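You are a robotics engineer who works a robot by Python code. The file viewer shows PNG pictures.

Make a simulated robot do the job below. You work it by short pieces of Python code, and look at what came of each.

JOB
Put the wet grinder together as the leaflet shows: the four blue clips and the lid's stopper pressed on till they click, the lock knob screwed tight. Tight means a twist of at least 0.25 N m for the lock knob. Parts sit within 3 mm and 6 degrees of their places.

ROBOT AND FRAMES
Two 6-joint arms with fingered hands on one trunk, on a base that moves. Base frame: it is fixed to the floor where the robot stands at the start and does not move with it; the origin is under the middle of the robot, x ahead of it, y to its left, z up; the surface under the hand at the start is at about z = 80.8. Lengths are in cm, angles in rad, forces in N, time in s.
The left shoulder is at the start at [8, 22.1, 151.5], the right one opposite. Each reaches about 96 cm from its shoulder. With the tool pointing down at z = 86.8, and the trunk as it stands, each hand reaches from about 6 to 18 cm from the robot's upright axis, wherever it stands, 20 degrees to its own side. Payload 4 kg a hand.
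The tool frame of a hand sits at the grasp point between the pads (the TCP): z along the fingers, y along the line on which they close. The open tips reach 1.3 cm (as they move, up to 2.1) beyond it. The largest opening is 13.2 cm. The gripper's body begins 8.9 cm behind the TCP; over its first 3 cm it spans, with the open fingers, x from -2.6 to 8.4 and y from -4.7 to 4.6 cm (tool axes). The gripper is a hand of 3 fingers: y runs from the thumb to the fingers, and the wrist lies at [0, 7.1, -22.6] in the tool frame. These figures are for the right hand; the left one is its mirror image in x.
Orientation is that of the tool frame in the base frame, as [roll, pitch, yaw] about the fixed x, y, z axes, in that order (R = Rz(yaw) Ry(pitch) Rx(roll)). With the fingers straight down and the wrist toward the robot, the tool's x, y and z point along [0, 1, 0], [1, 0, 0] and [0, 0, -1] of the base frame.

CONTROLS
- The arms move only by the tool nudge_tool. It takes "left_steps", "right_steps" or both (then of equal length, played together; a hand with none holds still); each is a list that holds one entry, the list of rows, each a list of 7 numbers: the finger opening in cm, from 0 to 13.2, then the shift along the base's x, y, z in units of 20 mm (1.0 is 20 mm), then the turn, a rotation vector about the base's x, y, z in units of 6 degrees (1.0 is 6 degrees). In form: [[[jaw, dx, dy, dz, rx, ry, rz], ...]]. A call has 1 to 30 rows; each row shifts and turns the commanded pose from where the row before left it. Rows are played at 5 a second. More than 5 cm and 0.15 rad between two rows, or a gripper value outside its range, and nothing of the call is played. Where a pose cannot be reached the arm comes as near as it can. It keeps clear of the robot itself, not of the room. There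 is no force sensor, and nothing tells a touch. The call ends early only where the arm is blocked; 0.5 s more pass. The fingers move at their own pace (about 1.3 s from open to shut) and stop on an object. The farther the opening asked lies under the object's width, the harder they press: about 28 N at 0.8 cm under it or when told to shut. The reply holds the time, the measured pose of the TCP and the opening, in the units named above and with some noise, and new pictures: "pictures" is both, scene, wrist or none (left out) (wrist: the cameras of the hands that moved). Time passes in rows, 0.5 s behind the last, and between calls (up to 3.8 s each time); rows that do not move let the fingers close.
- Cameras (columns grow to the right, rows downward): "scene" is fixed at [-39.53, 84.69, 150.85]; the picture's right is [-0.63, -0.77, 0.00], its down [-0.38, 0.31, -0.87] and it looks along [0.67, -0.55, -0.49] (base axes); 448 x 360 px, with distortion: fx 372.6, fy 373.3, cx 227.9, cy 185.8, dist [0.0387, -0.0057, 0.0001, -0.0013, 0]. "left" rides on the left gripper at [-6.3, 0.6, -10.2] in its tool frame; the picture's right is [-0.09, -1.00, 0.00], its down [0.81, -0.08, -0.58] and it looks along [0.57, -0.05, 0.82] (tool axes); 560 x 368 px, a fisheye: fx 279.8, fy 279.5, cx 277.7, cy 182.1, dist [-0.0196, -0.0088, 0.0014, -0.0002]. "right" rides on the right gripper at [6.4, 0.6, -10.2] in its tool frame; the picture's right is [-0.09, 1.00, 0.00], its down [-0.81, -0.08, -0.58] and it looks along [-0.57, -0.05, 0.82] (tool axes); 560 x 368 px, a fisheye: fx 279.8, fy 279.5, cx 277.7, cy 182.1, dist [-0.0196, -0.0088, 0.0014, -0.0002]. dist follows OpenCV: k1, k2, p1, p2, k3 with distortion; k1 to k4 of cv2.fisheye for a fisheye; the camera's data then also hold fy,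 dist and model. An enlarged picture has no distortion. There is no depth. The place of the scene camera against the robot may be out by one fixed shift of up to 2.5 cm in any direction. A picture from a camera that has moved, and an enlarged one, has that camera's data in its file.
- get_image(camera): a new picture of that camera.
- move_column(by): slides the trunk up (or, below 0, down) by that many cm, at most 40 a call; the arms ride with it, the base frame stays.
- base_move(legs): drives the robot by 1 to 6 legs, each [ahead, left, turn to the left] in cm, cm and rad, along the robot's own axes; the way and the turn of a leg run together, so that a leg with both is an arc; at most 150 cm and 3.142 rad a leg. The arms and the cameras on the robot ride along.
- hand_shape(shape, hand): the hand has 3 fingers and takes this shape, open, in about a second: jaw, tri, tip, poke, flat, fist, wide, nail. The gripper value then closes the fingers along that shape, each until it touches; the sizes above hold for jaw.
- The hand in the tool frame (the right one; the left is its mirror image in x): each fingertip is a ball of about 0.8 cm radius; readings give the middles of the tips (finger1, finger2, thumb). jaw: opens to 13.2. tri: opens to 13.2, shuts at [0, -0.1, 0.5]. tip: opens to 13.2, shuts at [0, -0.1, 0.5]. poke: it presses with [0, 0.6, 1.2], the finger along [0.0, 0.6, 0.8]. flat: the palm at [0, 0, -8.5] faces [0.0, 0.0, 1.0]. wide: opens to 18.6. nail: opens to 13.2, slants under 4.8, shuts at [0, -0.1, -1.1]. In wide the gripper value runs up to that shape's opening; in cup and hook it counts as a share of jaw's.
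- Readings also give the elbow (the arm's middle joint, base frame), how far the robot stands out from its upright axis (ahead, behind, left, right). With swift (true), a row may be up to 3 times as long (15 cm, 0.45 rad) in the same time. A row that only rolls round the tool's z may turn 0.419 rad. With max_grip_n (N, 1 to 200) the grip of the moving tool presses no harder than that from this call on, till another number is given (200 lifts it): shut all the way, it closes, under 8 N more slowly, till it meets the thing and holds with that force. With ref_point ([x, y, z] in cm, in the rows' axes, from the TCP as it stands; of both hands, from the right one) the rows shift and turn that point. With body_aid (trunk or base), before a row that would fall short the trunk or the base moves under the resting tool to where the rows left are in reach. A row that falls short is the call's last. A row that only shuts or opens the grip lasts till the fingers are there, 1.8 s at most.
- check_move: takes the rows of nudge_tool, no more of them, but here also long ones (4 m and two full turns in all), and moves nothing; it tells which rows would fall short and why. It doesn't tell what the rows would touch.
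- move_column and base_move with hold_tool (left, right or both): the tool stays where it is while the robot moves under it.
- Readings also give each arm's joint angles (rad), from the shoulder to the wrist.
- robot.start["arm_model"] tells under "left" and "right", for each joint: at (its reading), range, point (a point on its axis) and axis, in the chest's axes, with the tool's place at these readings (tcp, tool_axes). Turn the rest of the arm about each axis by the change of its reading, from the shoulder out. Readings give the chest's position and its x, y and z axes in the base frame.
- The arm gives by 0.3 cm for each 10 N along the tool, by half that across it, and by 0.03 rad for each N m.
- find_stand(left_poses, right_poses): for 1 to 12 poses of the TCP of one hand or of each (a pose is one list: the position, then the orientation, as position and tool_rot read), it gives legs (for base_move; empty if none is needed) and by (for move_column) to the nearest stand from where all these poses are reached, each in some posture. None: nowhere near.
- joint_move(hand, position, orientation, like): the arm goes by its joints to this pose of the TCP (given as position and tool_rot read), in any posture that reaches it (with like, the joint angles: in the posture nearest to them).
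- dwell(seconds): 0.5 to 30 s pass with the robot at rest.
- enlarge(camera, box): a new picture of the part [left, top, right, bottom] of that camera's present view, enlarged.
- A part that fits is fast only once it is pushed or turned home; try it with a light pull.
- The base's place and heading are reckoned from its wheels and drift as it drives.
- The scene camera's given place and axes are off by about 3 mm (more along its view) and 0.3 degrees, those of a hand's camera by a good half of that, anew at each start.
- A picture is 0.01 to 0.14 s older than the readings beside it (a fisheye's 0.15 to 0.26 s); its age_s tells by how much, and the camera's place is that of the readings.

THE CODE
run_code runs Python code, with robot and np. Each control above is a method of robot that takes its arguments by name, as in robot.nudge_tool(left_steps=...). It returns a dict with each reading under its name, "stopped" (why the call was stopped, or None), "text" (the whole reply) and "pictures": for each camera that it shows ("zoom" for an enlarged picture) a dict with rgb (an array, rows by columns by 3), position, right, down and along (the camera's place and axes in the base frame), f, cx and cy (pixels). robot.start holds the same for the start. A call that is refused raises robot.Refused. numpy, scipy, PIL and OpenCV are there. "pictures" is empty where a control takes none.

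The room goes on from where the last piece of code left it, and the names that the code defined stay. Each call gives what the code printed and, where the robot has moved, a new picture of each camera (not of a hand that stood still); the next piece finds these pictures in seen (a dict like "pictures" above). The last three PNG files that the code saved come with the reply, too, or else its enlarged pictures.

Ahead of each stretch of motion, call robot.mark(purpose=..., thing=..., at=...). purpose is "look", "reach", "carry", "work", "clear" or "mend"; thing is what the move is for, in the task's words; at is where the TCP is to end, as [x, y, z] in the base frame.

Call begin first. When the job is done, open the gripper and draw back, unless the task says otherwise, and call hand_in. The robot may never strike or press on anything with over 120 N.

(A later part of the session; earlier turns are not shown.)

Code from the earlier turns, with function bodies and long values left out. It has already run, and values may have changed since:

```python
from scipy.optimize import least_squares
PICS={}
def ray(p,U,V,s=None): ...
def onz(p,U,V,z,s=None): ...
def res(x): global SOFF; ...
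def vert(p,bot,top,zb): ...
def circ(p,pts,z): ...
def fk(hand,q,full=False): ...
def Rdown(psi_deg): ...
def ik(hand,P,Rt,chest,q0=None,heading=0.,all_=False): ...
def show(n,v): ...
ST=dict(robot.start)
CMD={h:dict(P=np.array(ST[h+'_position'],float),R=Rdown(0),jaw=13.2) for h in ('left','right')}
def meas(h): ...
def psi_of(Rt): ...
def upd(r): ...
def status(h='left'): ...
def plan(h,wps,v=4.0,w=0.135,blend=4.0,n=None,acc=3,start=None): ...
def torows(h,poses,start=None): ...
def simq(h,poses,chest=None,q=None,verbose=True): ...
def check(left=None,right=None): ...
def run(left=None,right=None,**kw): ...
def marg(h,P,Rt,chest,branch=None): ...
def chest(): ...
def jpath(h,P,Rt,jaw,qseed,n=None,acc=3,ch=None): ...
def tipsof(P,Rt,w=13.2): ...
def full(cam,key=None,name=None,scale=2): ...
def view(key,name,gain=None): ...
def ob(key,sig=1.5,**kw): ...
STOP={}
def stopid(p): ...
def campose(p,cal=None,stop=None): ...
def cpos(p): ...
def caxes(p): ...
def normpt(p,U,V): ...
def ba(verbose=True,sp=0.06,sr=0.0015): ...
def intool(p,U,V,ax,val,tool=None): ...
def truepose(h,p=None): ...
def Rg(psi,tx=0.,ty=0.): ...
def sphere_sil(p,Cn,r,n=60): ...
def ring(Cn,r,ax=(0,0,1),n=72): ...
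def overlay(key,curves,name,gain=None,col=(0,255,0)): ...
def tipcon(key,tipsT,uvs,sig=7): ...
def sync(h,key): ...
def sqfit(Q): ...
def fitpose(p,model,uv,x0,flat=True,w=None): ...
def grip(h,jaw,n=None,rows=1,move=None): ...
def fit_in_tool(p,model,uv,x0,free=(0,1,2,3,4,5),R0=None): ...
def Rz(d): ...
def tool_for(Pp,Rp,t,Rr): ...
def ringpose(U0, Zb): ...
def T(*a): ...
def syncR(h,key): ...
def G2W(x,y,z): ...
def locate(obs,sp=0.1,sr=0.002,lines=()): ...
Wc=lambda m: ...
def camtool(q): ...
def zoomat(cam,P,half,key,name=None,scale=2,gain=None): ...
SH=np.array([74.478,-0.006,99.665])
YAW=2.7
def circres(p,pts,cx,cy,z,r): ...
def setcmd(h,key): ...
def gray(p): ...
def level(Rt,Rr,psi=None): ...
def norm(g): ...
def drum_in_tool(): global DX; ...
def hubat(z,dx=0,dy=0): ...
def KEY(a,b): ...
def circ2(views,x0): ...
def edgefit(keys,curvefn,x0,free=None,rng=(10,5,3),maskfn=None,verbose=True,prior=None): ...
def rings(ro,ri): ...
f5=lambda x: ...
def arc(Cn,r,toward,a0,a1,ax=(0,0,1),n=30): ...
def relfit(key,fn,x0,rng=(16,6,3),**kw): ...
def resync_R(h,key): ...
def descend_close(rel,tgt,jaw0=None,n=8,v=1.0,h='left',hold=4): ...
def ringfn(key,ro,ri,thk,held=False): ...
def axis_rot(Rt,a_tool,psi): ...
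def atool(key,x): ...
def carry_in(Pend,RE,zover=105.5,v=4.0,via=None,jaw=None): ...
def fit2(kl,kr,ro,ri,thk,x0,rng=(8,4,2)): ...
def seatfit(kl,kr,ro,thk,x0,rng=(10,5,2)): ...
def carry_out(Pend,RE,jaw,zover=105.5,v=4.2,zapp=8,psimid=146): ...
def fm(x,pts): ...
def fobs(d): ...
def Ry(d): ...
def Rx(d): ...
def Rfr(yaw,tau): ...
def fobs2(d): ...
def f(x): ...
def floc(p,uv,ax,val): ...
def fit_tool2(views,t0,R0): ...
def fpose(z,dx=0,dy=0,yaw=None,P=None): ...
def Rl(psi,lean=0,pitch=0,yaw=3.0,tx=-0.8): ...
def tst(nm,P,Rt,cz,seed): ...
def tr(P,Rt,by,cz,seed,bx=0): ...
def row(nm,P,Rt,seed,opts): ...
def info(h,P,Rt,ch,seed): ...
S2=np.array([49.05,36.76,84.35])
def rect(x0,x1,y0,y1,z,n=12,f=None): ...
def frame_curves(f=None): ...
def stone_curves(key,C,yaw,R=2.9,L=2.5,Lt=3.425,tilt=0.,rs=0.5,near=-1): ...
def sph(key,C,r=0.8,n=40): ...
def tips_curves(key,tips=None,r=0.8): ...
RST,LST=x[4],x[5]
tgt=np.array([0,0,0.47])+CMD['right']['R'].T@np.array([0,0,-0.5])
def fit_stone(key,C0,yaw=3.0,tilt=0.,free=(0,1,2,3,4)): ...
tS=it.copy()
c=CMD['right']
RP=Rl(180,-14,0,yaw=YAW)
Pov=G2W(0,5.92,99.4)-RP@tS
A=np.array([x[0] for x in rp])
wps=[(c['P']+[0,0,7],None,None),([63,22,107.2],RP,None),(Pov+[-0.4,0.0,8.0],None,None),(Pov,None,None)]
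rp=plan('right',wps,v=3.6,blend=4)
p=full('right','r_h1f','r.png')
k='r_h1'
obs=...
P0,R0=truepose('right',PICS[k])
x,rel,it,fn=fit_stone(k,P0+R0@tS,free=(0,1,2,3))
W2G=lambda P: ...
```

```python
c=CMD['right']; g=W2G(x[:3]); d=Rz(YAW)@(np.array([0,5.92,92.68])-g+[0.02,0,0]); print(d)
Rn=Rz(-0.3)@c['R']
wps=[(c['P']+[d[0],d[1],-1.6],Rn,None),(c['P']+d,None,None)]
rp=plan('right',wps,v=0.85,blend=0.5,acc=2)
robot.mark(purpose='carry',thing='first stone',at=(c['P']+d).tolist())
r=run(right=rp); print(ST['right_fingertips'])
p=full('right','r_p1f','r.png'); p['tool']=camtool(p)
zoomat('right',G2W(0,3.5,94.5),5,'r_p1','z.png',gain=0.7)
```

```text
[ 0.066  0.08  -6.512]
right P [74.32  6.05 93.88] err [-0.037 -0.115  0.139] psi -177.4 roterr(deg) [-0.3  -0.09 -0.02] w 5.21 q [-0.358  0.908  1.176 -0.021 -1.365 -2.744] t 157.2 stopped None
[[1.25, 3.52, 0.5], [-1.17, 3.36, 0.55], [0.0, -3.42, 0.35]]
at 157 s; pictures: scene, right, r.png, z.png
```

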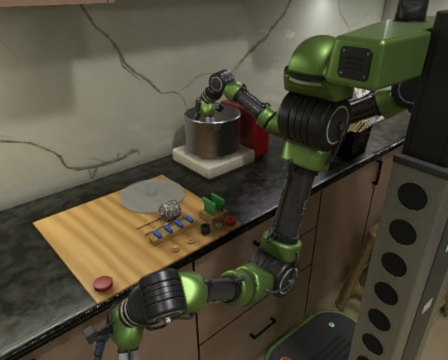

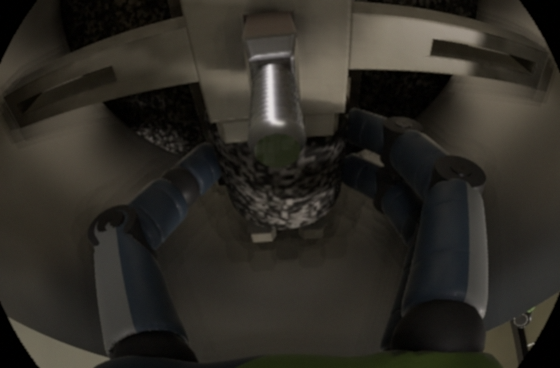

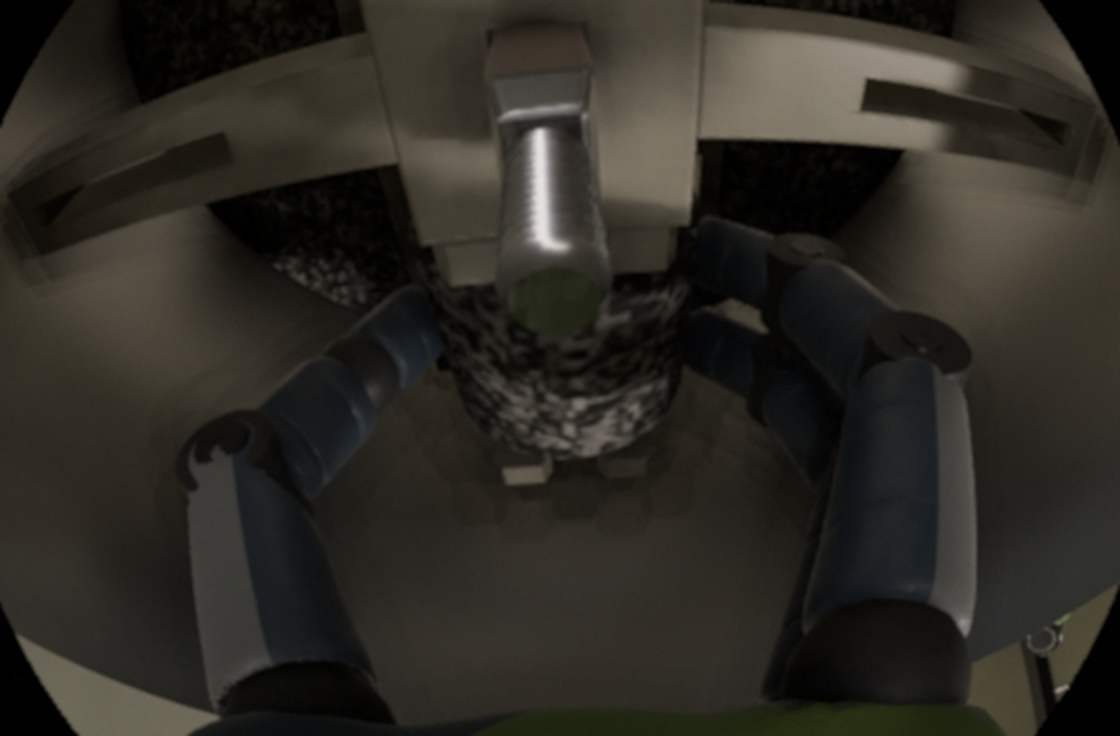

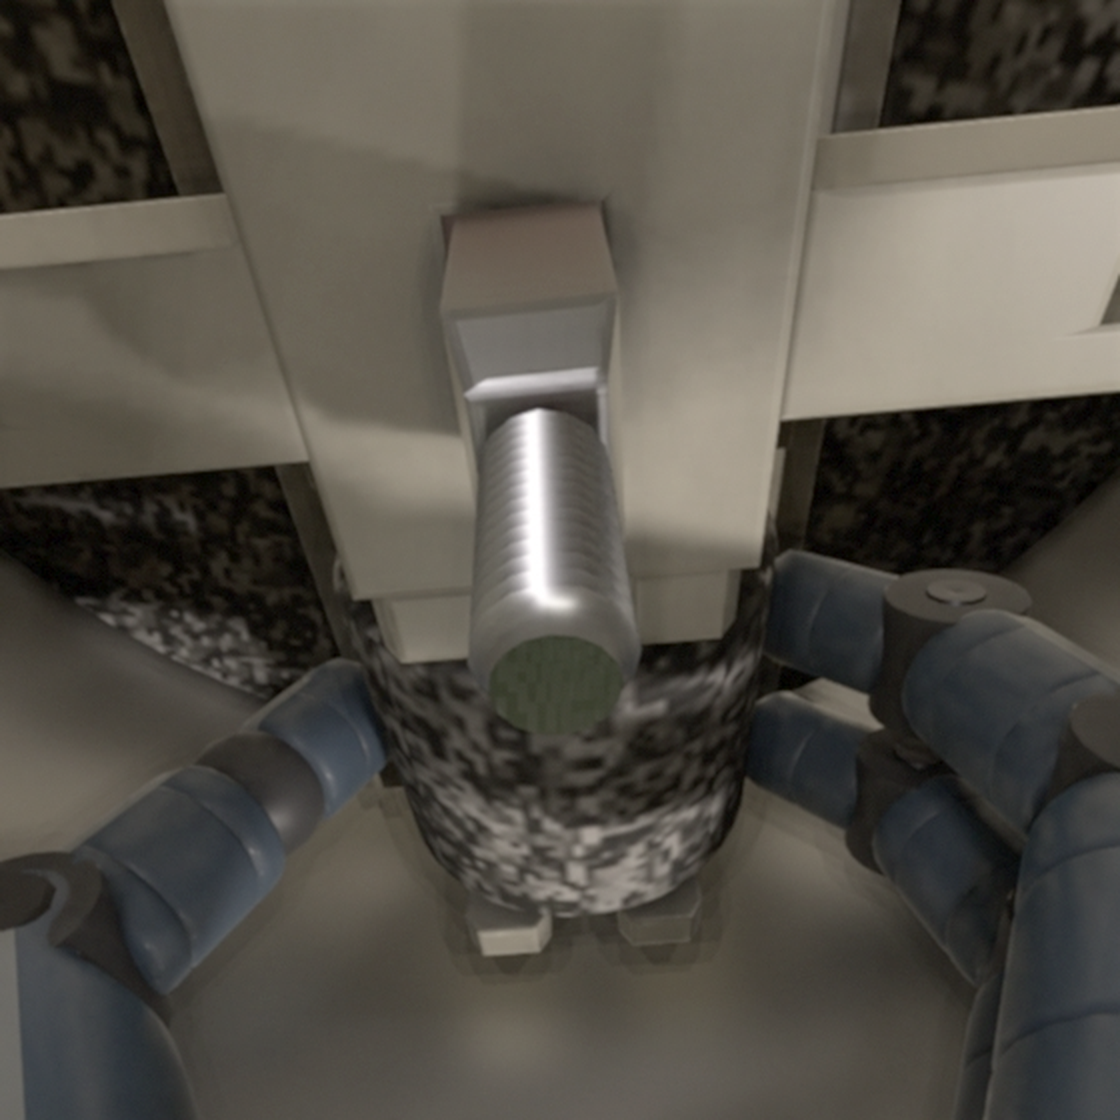

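```python
k='r_p1'
obs=[(k,SH*[1,1,0]+[0,0,99.665],555,684),(k,G2W(2.03,2.26,95.52),353,600),(k,G2W(-2.03,2.26,95.52),757,567),(k,G2W(2.03,0.8,95.52),308,461),(k,G2W(-2.03,0.8,95.52),781,420),(k,G2W(2.03,-0.8,95.52),238,243),(k,G2W(-2.03,-0.8,95.52),812,191)]
locate(obs); P0,R0=truepose('right',PICS[k]); g=W2G(P0+R0@it); print('stone',g)
for U,V in [(481,953),(541,951),(634,943),(690,939),(478,930),(540,926)]: print('prong',W2G(onz(PICS[k],U,V,95.52)).round(2))
RS2=Rl(180,4,0,yaw=3.0)
tgt2=np.array([0,0,0.47])+RS2.T@np.array([0,0,-0.45])
G2=np.array([49.03,36.76,84.3])-RS2@tgt2; H2=G2+[0,0,5.6]
c=CMD['right']
wps=[(c['P']+[0,0,8],None,None),(c['P']+[-1.5,1.5,13.2],None,None),([62,21,104.5],Rl(180,-4,0),None),(H2+[1,-1.5,4],RS2,None),(H2,None,None)]
rp=[(c['P'],c['R'],7.0)]*2+plan('right',wps,v=4.2,blend=4,start=dict(c,jaw=7.0)); simq('right',rp); A=np.array([x[0] for x in rp]); print(A.round(1))
```

```text
stop [ 0.087 -0.086 -0.04 ] [-0.293  0.065  0.533] res(cm) [-0.05  0.07  0.01 -0.    0.05 -0.05  0.01 -0.   -0.01 -0.05  0.01  0.05 -0.03 -0.02]
stone [ 0.052  5.829 92.767]
prong [ 1.85  9.38 95.52]
prong [ 0.86  9.46 95.52]
prong [-0.68  9.42 95.52]
prong [-1.6   9.42 95.52]
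prong [ 1.79  8.66 95.52]
prong [ 0.8   8.68 95.52]
right rows 18 max ik err 0.00 at 17 
 min [-1.053  0.918  0.697 -0.598 -1.669 -2.74 ] 
 max [-0.361  1.103  1.256 -0.021 -1.341 -2.204] 
 end [-1.053  1.103  0.697 -0.598 -1.461 -2.204]
[[ 74.4   6.2  93.7]
 [ 74.4   6.2  93.7]
 [ 74.4   6.2  95.1]
 [ 74.4   6.2  97.8]
 [ 74.2   6.4 101.7]
 [ 73.2   7.3 105.4]
 [ 71.3   9.6 106.6]
 [ 68.8  12.7 106. ]
 [ 66.3  15.8 105.5]
 [ 63.8  18.8 104.9]
 [ 61.3  21.8 103.8]
 [ 59.   24.6 102.1]
 [ 56.7  27.3 100.2]
 [ 54.4  30.1  98.4]
 [ 52.1  32.8  96.5]
 [ 50.1  35.3  94.3]
 [ 49.3  36.3  92. ]
 [ 49.   36.8  90.8]]
at 157 s; pictures: none, as the robot has not moved
```

```python
robot.mark(purpose='clear',thing='first stone',at=rp[6][0].tolist())
r=run(right=rp[:2])
robot.mark(purpose='reach',thing='second stone',at=G2.tolist())
r=run(right=rp[2:]); print(ST['right_fingertips'],chest())
p=full('right','r_s2f','r.png'); p['tool']=camtool(p)
zoomat('right',S2+[0,0,0],6,'r_s2','z.png')
```

```text
right P [74.34  6.18 93.81] err [-0.017  0.015  0.069] psi -177.4 roterr(deg) [-0.3  -0.09 -0.02] w 6.88 q [-0.36   0.909  1.171 -0.023 -1.361 -2.742] t 158.6 stopped None
right P [48.96 36.74 90.87] err [-0.075 -0.053  0.051] psi -177.2 roterr(deg) [-0.07  0.09 -0.15] w 6.88 q [-1.054  1.079  0.761 -0.597 -1.492 -2.222] t 162.4 stopped None
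[[1.2, 4.3, 0.54], [-1.15, 4.28, 0.51], [-0.05, -4.38, 0.41]] [  0.24   0.22 122.6 ]
at 162 s; pictures: scene, right, r.png, z.png
```

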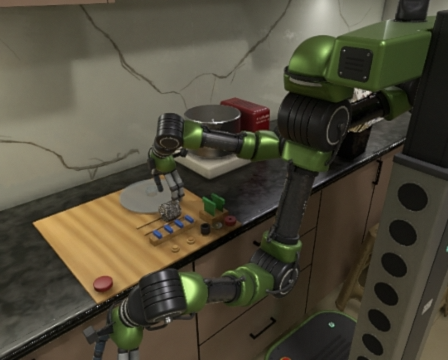

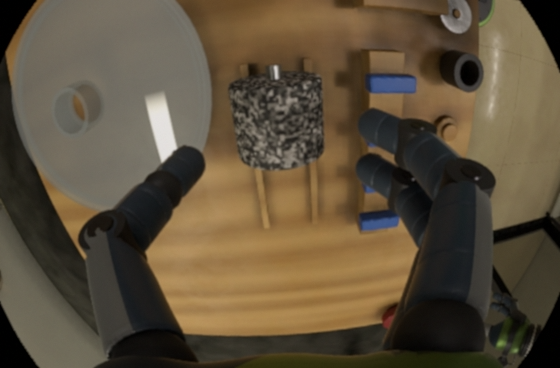

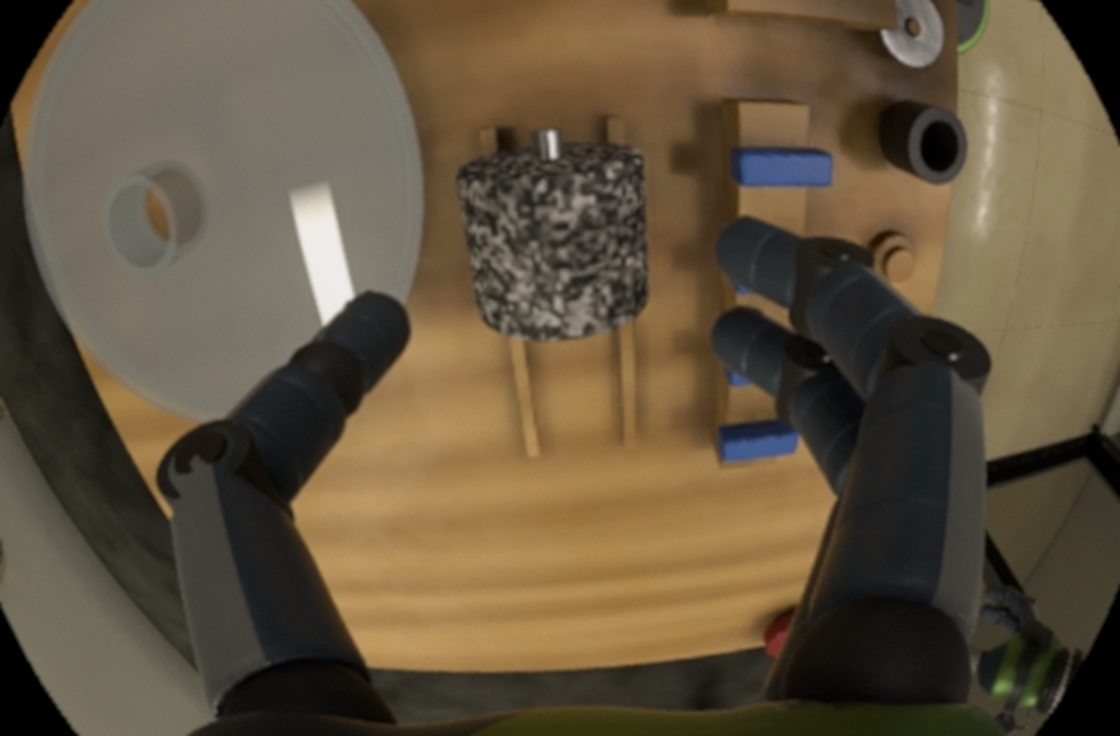

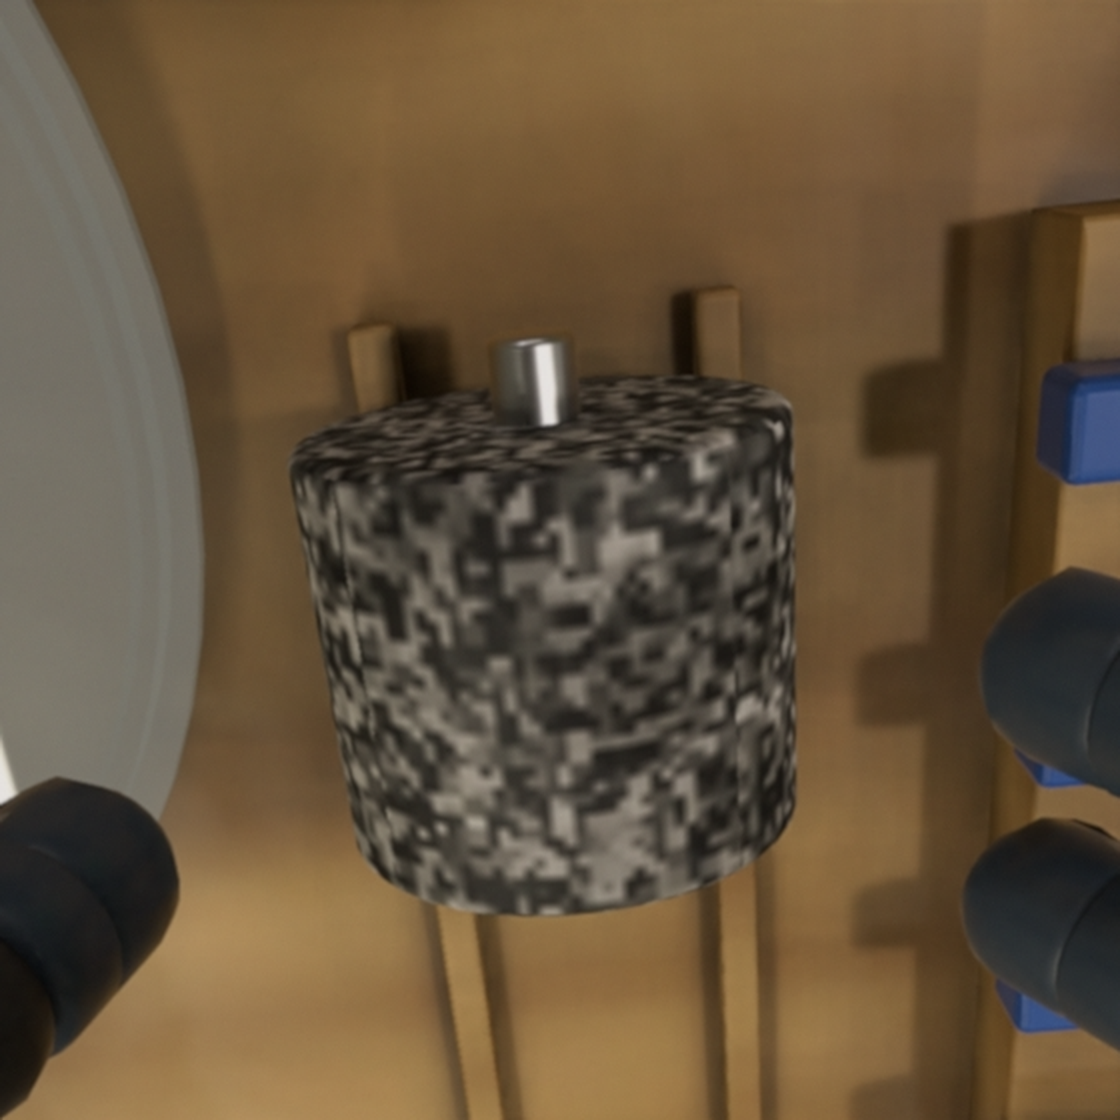

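```python
zoomat('right',[41.6,39,84.3],7,'r_cl_a',None)
zoomat('right',[41.9,34.2,84.3],2.6,'r_cl4_a',None)
zoomat('right',[41.2,45.6,84.3],2.6,'r_cl1_a',None)
x,rel,it,fn=fit_stone('r_s2',S2,free=(0,1,2,3))
overlay('r_s2',stone_curves('r_s2',x[:3],x[3],R=RST,L=LST,Lt=LST+0.92),'z.png',gain=0.7)
c=CMD['right']; Rg2=Rz(-1.0)@c['R']
G=c['P']+rel-Rg2@(np.array([0,0,0.47])+Rg2.T@np.array([0,0,-0.4])); print(G)
rp=plan('right',[(c['P']+(G-c['P'])*[1,1,0.45],Rg2,None),(G,None,None)],v=1.5,blend=0.6,acc=2); rp+= [(G,Rg2,7.0)]+[(G,Rg2,0.0)]*3
simq('right',rp); check(right=rp)
```

```text
edgefit [49.034 36.831 84.288  3.303  0.   ] inl 0.53 n 119
rel [ 0.011 -0.023 -6.596] in tool [-0.445 -0.099  6.58 ]
[49.052 36.803 85.092]
right rows 9 max ik err 0.00 at 4 
 min [-1.052  1.094  0.546 -0.618 -1.448 -2.192] 
 max [-1.051  1.101  0.682 -0.6   -1.341 -2.099] 
 end [-1.052  1.095  0.546 -0.618 -1.341 -2.099]
every row is in reach
right fingertips at the last pose, as now bent (base frame): [[44.8, 35.4, 84.7], [44.7, 37.8, 84.6], [53.4, 36.9, 84.6]]
at 162 s; pictures: scene, z.png
```

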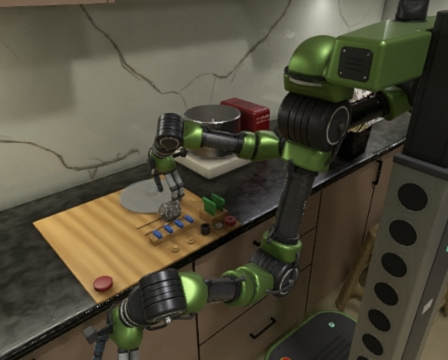

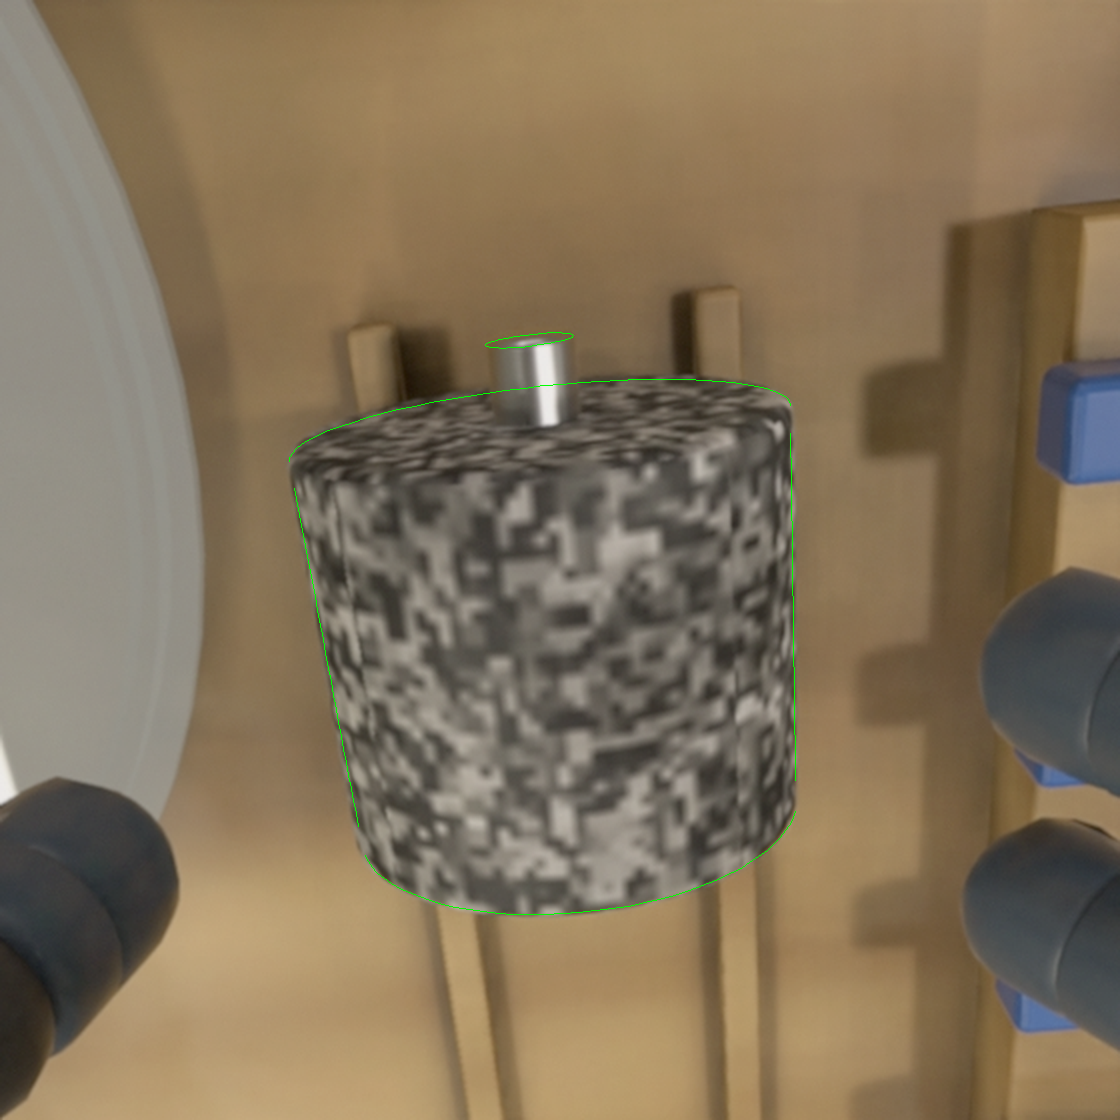

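```python
G=G+[0,0,0.15]
rp=plan('right',[(c['P']+(G-c['P'])*[1,1,0.45],Rg2,None),(G,None,None)],v=1.5,blend=0.6,acc=2); rp+= [(G,Rg2,7.0)]+[(G,Rg2,0.0)]*3
robot.mark(purpose='reach',thing='second stone',at=G.tolist())
run(right=rp,max_grip_n=20); print(ST['right_fingertips'])
zoomat('right',[41.9,34.2,84.3],2.6,'r_cl4_b',None)
zoomat('right',S2,6,'r_s2g',None)
x,rel,it,fn=fit_stone('r_s2g',S2,free=(0,1,2,3)); tS=it.copy(); yawS=x[3]
overlay('r_s2g',stone_curves('r_s2g',x[:3],x[3],R=RST,L=LST,Lt=LST+0.92),'z.png',gain=0.7)
c=CMD['right']; RP=Rz(YAW-3.0)@c['R']
Pov=G2W(0,-5.92,99.4)-RP@tS; print(Pov)
wps=[(c['P']+[0,0,7],None,None),([62,17,107.2],Rz(-3)@RP,None),(Pov+[-0.4,1.0,8.0],Rz(-2)@RP,None),(Pov,RP,None)]
rp=plan('right',wps,v=3.8,blend=4); simq('right',rp); A=np.array([x[0] for x in rp]); print(A.round(1))
check(right=rp+[(Pov-[0,0,k],RP,0) for k in (2,4,6.7)])
```

```text
right P [48.97 36.81 85.19] err [-0.082  0.007 -0.052] psi -178.1 roterr(deg) [-0.13  0.2  -0.02] w 5.22 q [-1.054  1.063  0.632 -0.613 -1.382 -2.126] t 165.4 stopped None
[[1.15, 3.45, 0.57], [-1.2, 3.49, 0.55], [0.08, -3.41, 0.28]]
edgefit [48.934 36.667 84.367  3.056  0.   ] inl 0.65 n 113
rel [-0.09  -0.178 -0.838] in tool [0.115 0.083 0.85 ]
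[ 74.847  -5.743 100.239]
right rows 20 max ik err 0.00 at 13 
 min [-1.052  0.984  0.591 -0.613 -1.785 -2.982] 
 max [-0.288  1.107  1.281 -0.216 -1.376 -2.125] 
 end [-0.288  0.984  1.235 -0.216 -1.565 -2.982]
[[ 49.1  36.8  86.5]
 [ 49.1  36.8  89. ]
 [ 49.6  36.   92.3]
 [ 51.1  33.7  94.6]
 [ 52.8  31.   96.6]
 [ 54.6  28.4  98.6]
 [ 56.3  25.7 100.6]
 [ 58.1  23.  102.7]
 [ 59.8  20.3 104.7]
 [ 61.6  17.6 106.4]
 [ 63.4  14.5 107.3]
 [ 65.3  11.2 107.5]
 [ 67.2   8.  107.6]
 [ 69.1   4.7 107.8]
 [ 70.9   1.4 107.9]
 [ 72.8  -1.9 108.1]
 [ 74.1  -4.2 106.9]
 [ 74.7  -5.3 104. ]
 [ 74.8  -5.6 101.5]
 [ 74.8  -5.7 100.2]]
every row is in reach
right fingertips at the last pose, as now bent (base frame): [[71.5, -7.1, 93.2], [71.3, -4.7, 93.0], [78.2, -5.7, 93.2]]
at 165 s; pictures: scene, right, z.png
```

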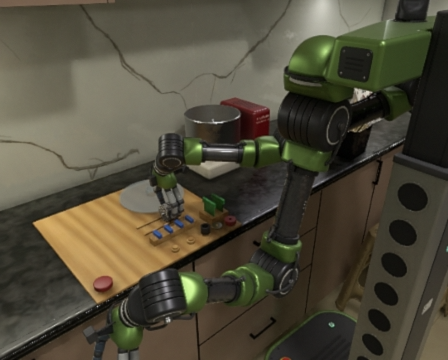

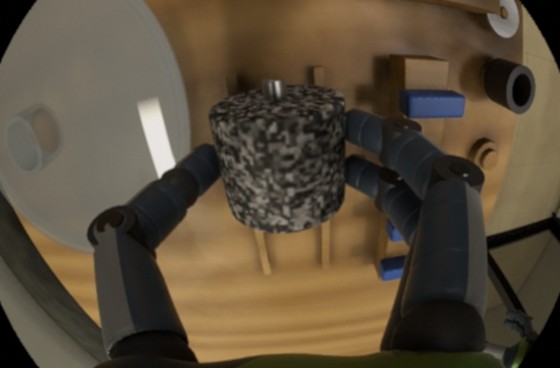

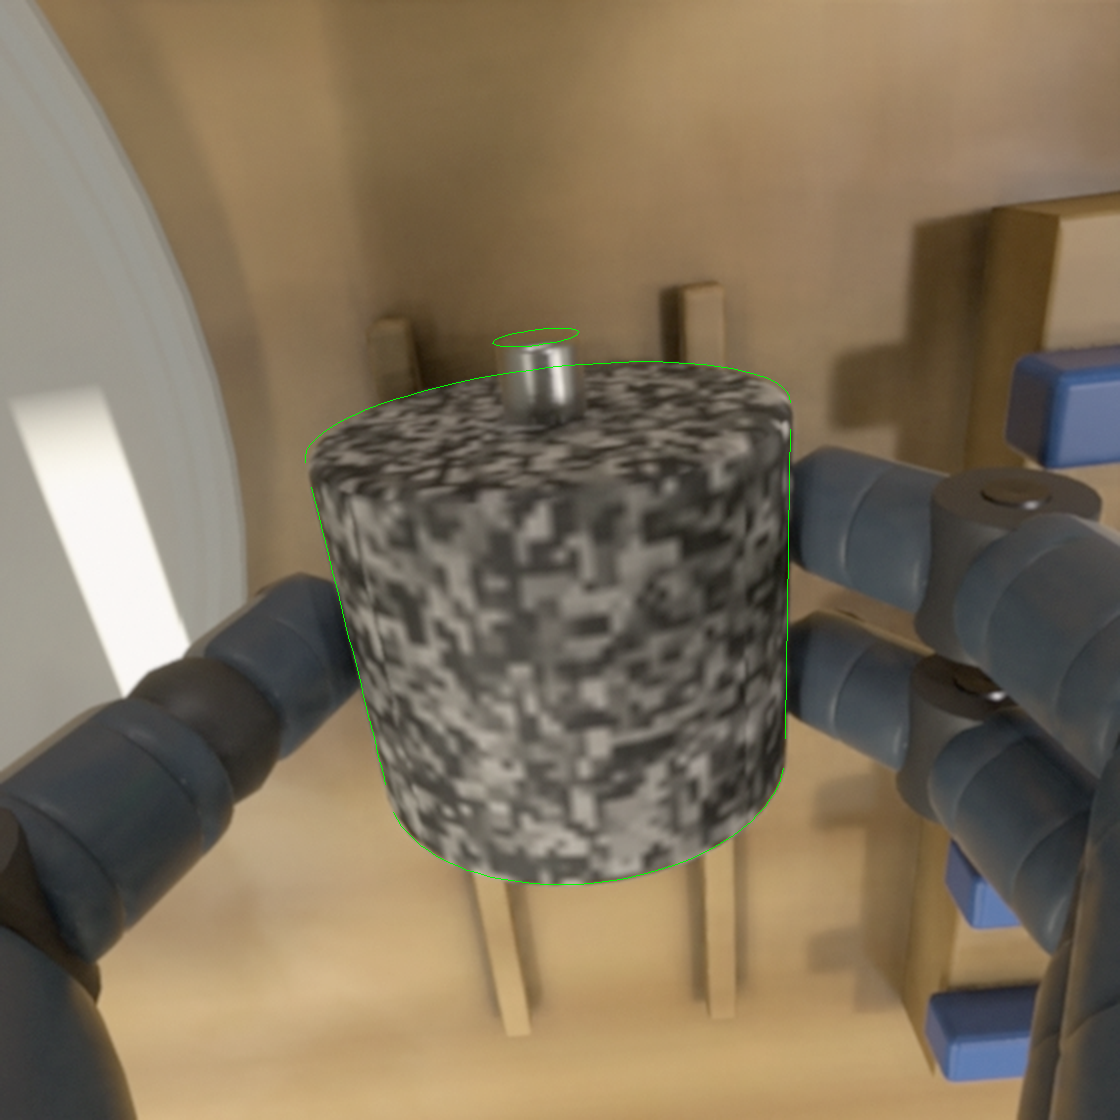

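```python
robot.mark(purpose='carry',thing='second stone',at=(Pov-[0,0,6.8]).tolist())
r=run(right=rp); print(ST['right_fingertips'],chest())
p=full('right','r_h2f','r.png'); p['tool']=camtool(p)
zoomat('right',G2W(0,-6.5,97),7,'r_h2','z.png',gain=0.7)
```

```text
right P [ 74.91  -5.72 100.18] err [ 0.063  0.023 -0.059] psi -178.6 roterr(deg) [-0.19  0.15 -0.23] w 5.2 q [-0.286  0.974  1.267 -0.218 -1.583 -2.983] t 170.1 stopped None
[[1.15, 3.45, 0.57], [-1.16, 3.41, 0.46], [0.08, -3.41, 0.28]] [  0.32   0.18 122.51]
at 170 s; pictures: scene, right, r.png, z.png
```

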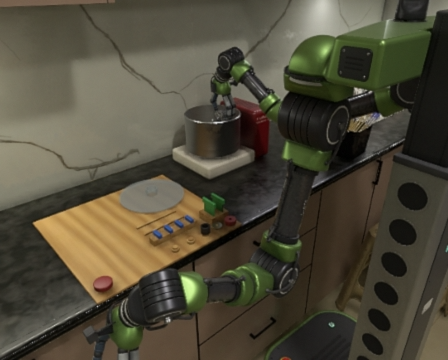

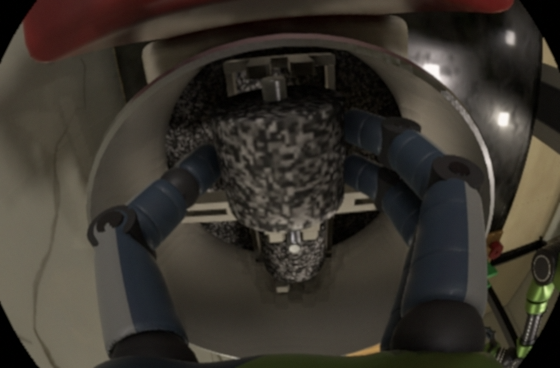

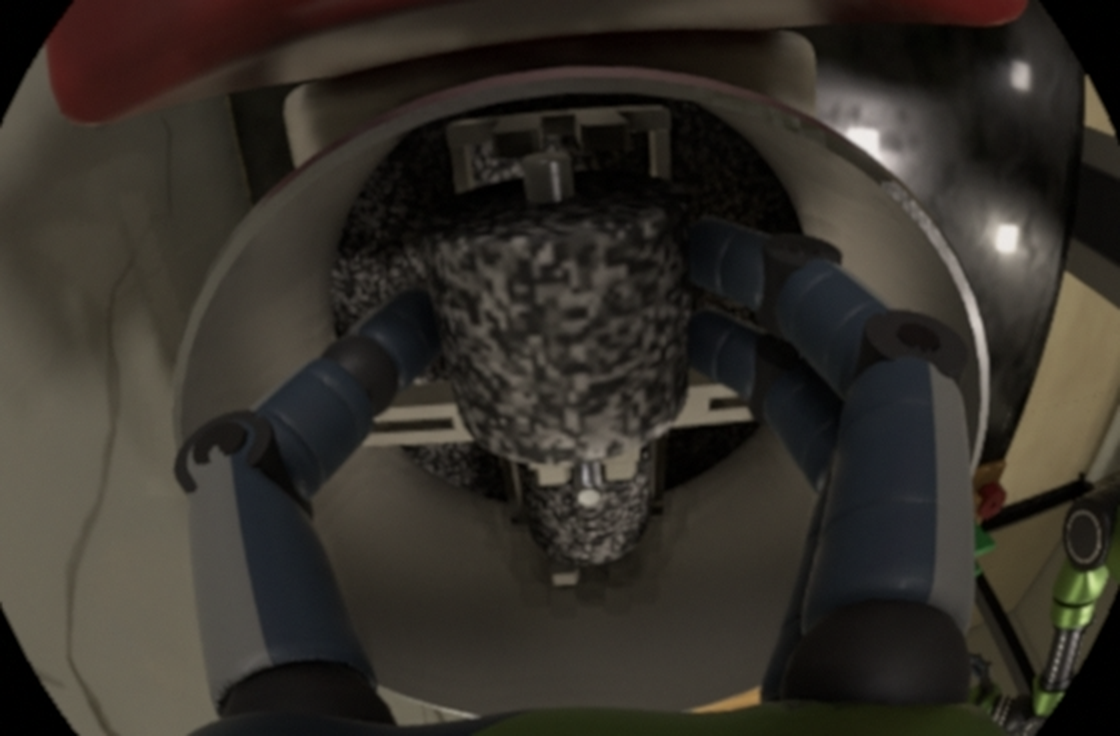

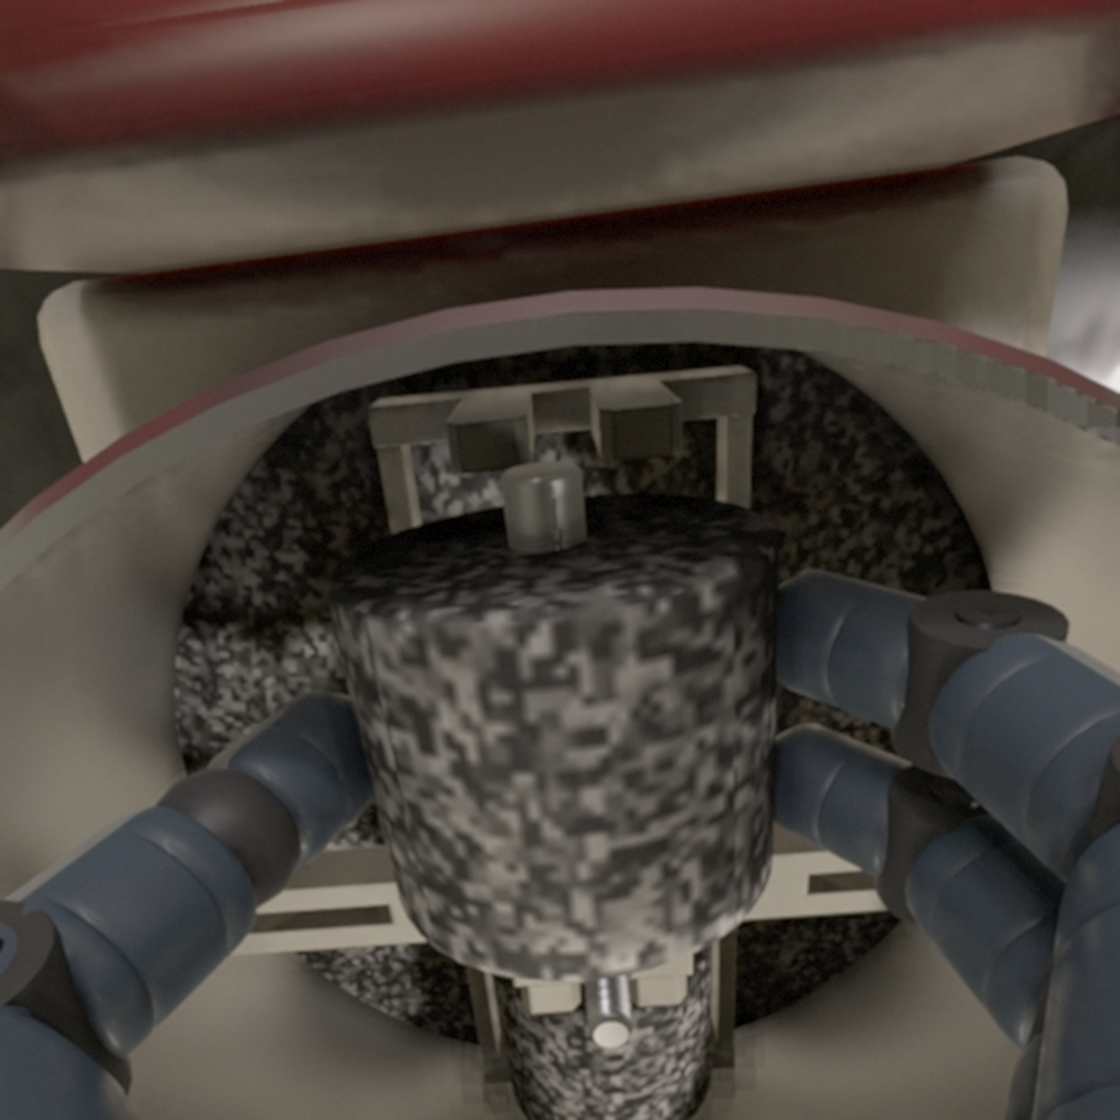

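```python
zoomat('right',G2W(0,-9.1,96.5),2.6,'r_h2b','z.png',gain=0.55)
k='r_h2'
obs=[(k,SH*[1,1,0]+[0,0,99.665],610,1033),(k,G2W(4.44,-0.26,95.52),388,906),(k,G2W(4.44,0.28,95.52),392,922),(k,G2W(-4.44,-0.26,95.52),809,875),(k,G2W(-4.44,0.28,95.52),808,894),
(k,G2W(0.77,-9.49,95.52),517,421),(k,G2W(0.77,-8.72,95.52),518,466),(k,G2W(-0.77,-9.49,95.52),611,410),(k,G2W(-0.77,-8.72,95.52),612,461)]
locate(obs)
P0,R0=truepose('right',PICS[k]); print(P0)
x,rel,it,fn=fit_stone(k,P0+R0@tS,free=(0,1,2,3)); print('stone in G',W2G(x[:3]),'yaw',x[3])
overlay(k,frame_curves()+stone_curves(k,x[:3],x[3],R=RST,L=LST,Lt=LST+0.92),'r.png',gain=0.6)
```

```text
stop [ 0.418  0.019 -0.023] [-0.28  -0.115  1.6  ] res(cm) [-0.01  0.09  0.06 -0.05  0.07  0.04  0.01 -0.06  0.   -0.02 -0.08 -0.04 -0.01  0.06 -0.04 -0.01 -0.01 -0.01]
[ 75.057  -5.756 100.159]
edgefit [74.998 -5.957 99.31   3.529  0.   ] inl 0.61 n 120
rel [-0.06  -0.202 -0.849] in tool [0.131 0.06  0.863]
stone in G [ 0.239 -5.969 99.31 ] yaw 3.529227527157043
at 170 s; pictures: z.png, r.png
```

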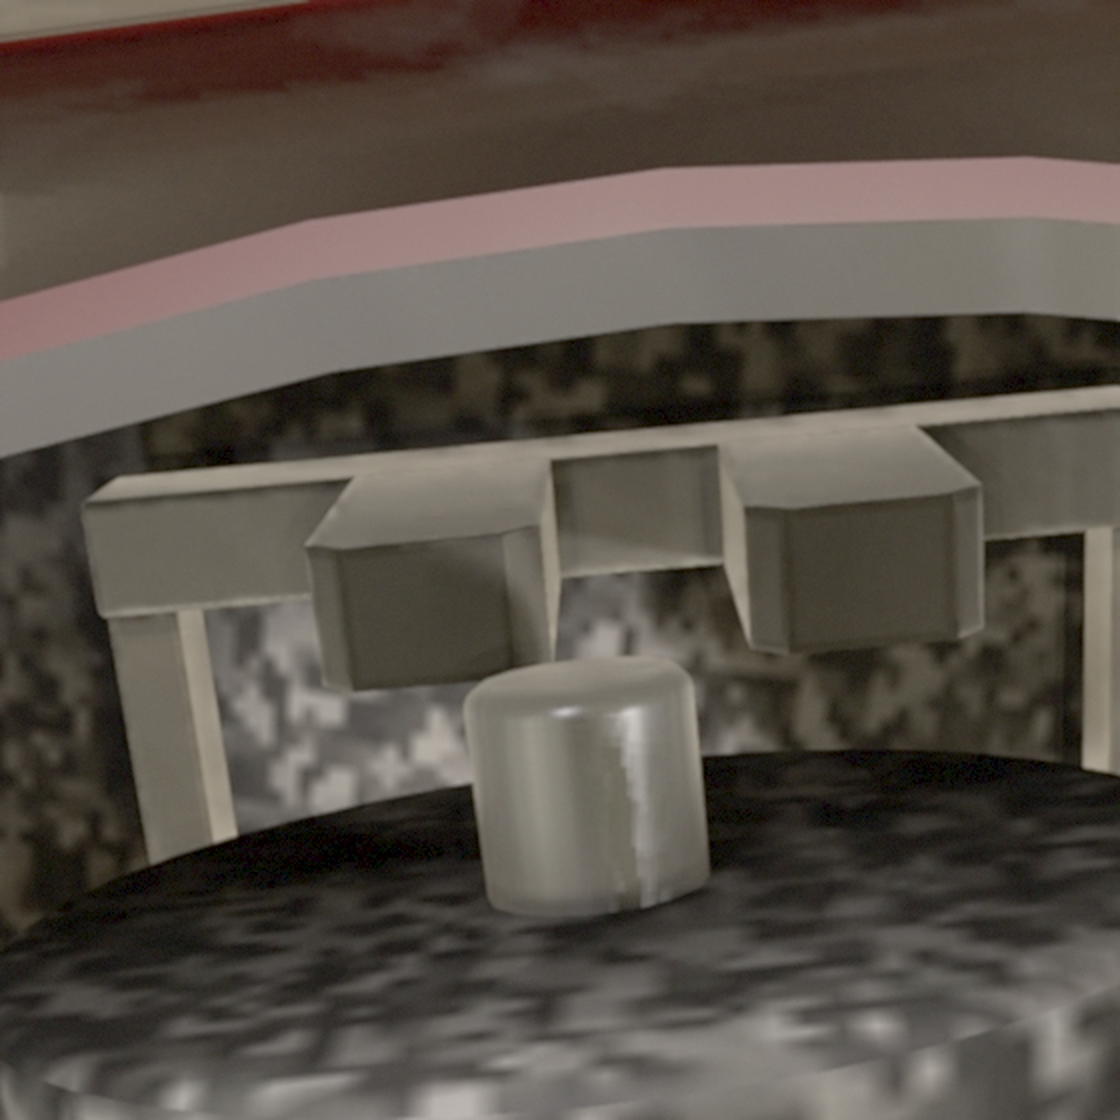

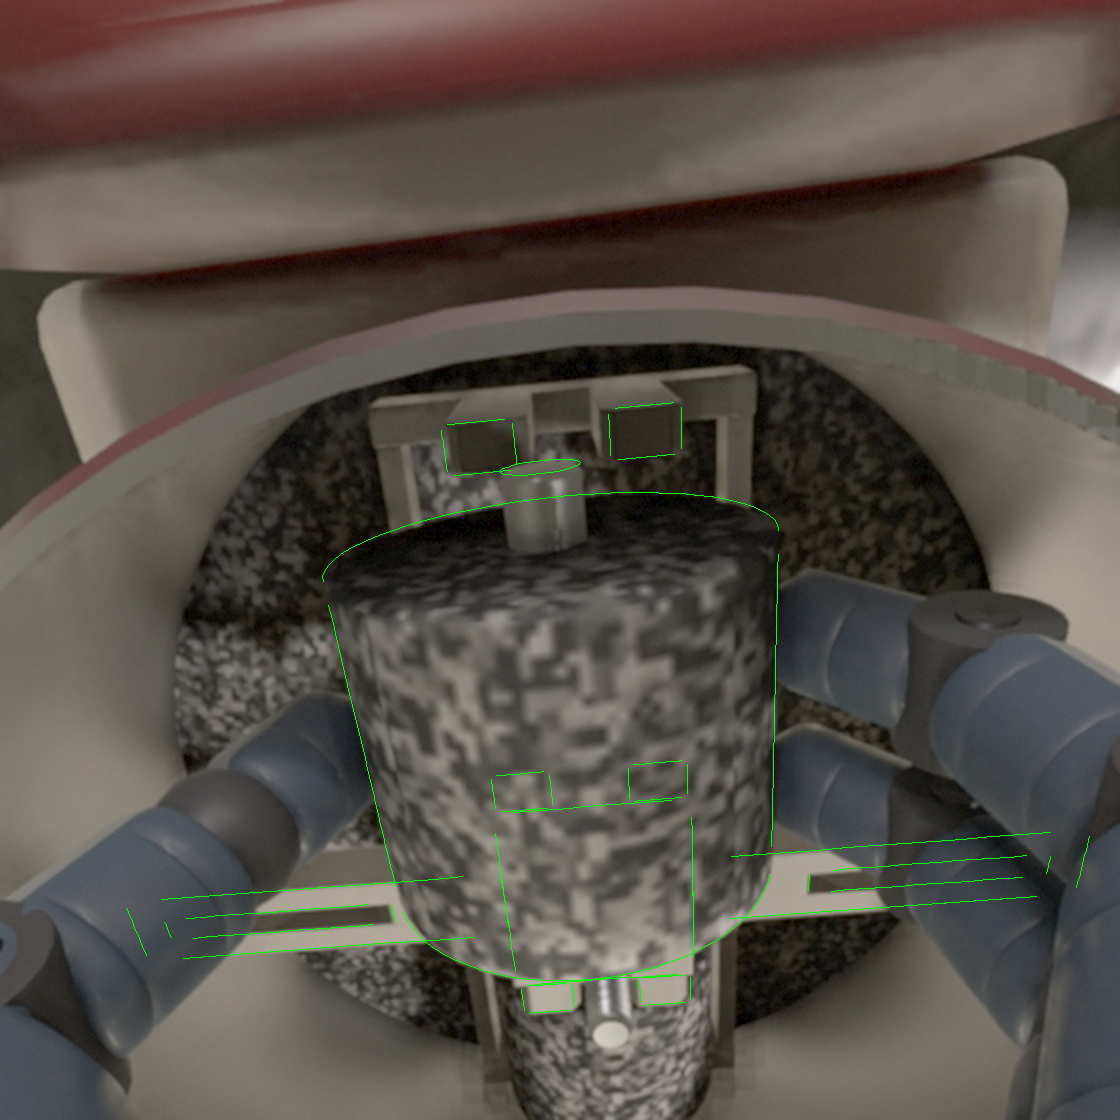

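```python
FR=np.array([0.,0.,YAW])   # frame dx,dy,yaw
def F2W(x,y,z,fr=None):
    fr=FR if fr is None else fr
    return SH*[1,1,0]+[fr[0],fr[1],0]+Rz(fr[2])@np.array([x,y,z])
def W2F(P,fr=None):
    fr=FR if fr is None else fr
    return Rz(-fr[2])@(np.array(P)-SH*[1,1,0]-[fr[0],fr[1],0])
def locF(obs,wobs=(),sp=0.1,sr=0.003,syaw=3.0):
    """obs: frame points; wobs: world points"""
    global FR
    p0=PICS[obs[0][0]]; sid=stopid(p0)
    def f(x):
        r=[]
        for k,P,U,V in [(k,F2W(*g,fr=x[6:]),U,V) for k,g,U,V in obs]+list(wobs):
            p=PICS[k]; o,A=campose(p,None,x[:6]); c=A@(np.array(P)-o)
            r+=list((c[:2]/c[2]-normpt(p,U,V))*c[2]/0.02)
        return np.r_[r,x[:6]/[sp,sp,sp,sr,sr,sr],x[6:8]/0.04,(x[8]-FR[2])/syaw]
    s=least_squares(f,np.r_[np.zeros(6),FR]); STOP[sid]=s.x[:6]; FR=s.x[6:].copy()
    print('stop',s.x[:3].round(2),np.degrees(s.x[3:6]).round(2),'frame',FR.round(3),'res',(s.fun[:-9]*0.02).round(2))
TIP=SH*[1,1,0]+[0,0,99.665]; Z=95.52
k='r_h2'; kb='r_h2b'
obs=[(k,(4.44,-0.27,Z),388,906),(k,(4.44,0.27,Z),392,922),(k,(-4.44,-0.27,Z),809,875),(k,(-4.44,0.27,Z),808,894),
(kb,(1.72,-9.49,Z),340,549),(kb,(1.72,-8.72,Z),353,690),(kb,(0.77,-9.49,Z),503,535),(kb,(-0.77,-9.49,Z),785,509),(kb,(-0.77,-8.72,Z),791,652),(kb,(-1.72,-9.49,Z),950,493),(kb,(-1.72,-8.72,Z),956,638),
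(k,(1.72,3.12,Z),532,1013),(k,(-1.72,3.12,Z),684,1003)]
locF(obs,[(k,TIP,610,1033)])
for U,V in [(554,461),(717,447),(562,576),(722,563)]:
    o,d=ray(PICS[kb],U,V); o=W2F(o); d=Rz(-FR[2])@d; yy=-9.49 if V<500 else -8.72; print('slot bottom',o+d*(yy-o[1])/d[1])
# stone: in-tool pose from the well-lit picture, stub measured in both
def stub_mid(key,pts):
    return [W2F(onz(PICS[key],U,V,99.31)) for U,V in pts]
print(np.array(stub_mid(kb,[(466,705),(693,685),(490,900),(710,875)])).round(3))
P0,R0=truepose('right',PICS['r_s2g']); print('in tool, at grip',[ (R0.T@(onz(PICS['r_s2g'],U,V,84.367)-P0)).round(2) for U,V in [(497,347),(577,340),(503,415),(585,408)]])
P0,R0=truepose('right',PICS[kb]); print('in tool, now',[ (R0.T@(onz(PICS[kb],U,V,99.31)-P0)).round(2) for U,V in [(466,705),(693,685),(490,900),(710,875)]])
x,rel,it,fn=fit_stone(k,P0+R0@tS,free=(0,1,2,3)); print('stone in F',W2F(x[:3]),'yaw',x[3])
zoomat('right',W2F([0,0,0])*0+F2W(0,-3.3,101),3.5,'r_h2c',None)
overlay('r_h2c',stone_curves('r_h2c',x[:3],x[3],R=RST,L=LST,Lt=LST+0.92)+frame_curves(F2W),'z.png',gain=0.6)
```

```text
stop [ 0.13  0.09 -0.08] [-0.16  0.04 -0.07] frame [0.01  0.105 0.663] res [ 0.04 -0.06  0.05  0.03  0.01 -0.03 -0.    0.01 -0.03 -0.01  0.    0.02  0.01 -0.02 -0.02 -0.01 -0.01  0.02  0.02 -0.01  0.    0.01  0.    0.01 -0.07  0.01
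 -0.01  0.04]
slot bottom [ 0.564 -9.49  91.749]
slot bottom [-0.546 -9.49  91.823]
slot bottom [ 0.588 -8.72  91.399]
slot bottom [-0.544 -8.72  91.477]
[[ 0.83  -9.238 99.31 ]
 [-0.152 -9.237 99.31 ]
 [ 0.817 -8.406 99.31 ]
 [-0.172 -8.432 99.31 ]]
in tool, at grip [array([ 3.4 , -0.44,  1.07]), array([3.38, 0.5 , 1.09]), array([ 2.62, -0.46,  1.02]), array([2.61, 0.53, 1.03])]
in tool, now [array([ 3.4 , -0.45,  1.06]), array([3.39, 0.53, 1.07]), array([ 2.57, -0.45,  0.99]), array([2.58, 0.54, 1.01])]
edgefit [74.833 -5.86  99.255  1.871  0.   ] inl 0.62 n 120
rel [-0.074 -0.189 -0.856] in tool [0.121 0.067 0.869]
stone in F [ 0.276 -5.963 99.255] yaw 1.8711736234326173
at 170 s; pictures: z.png
```

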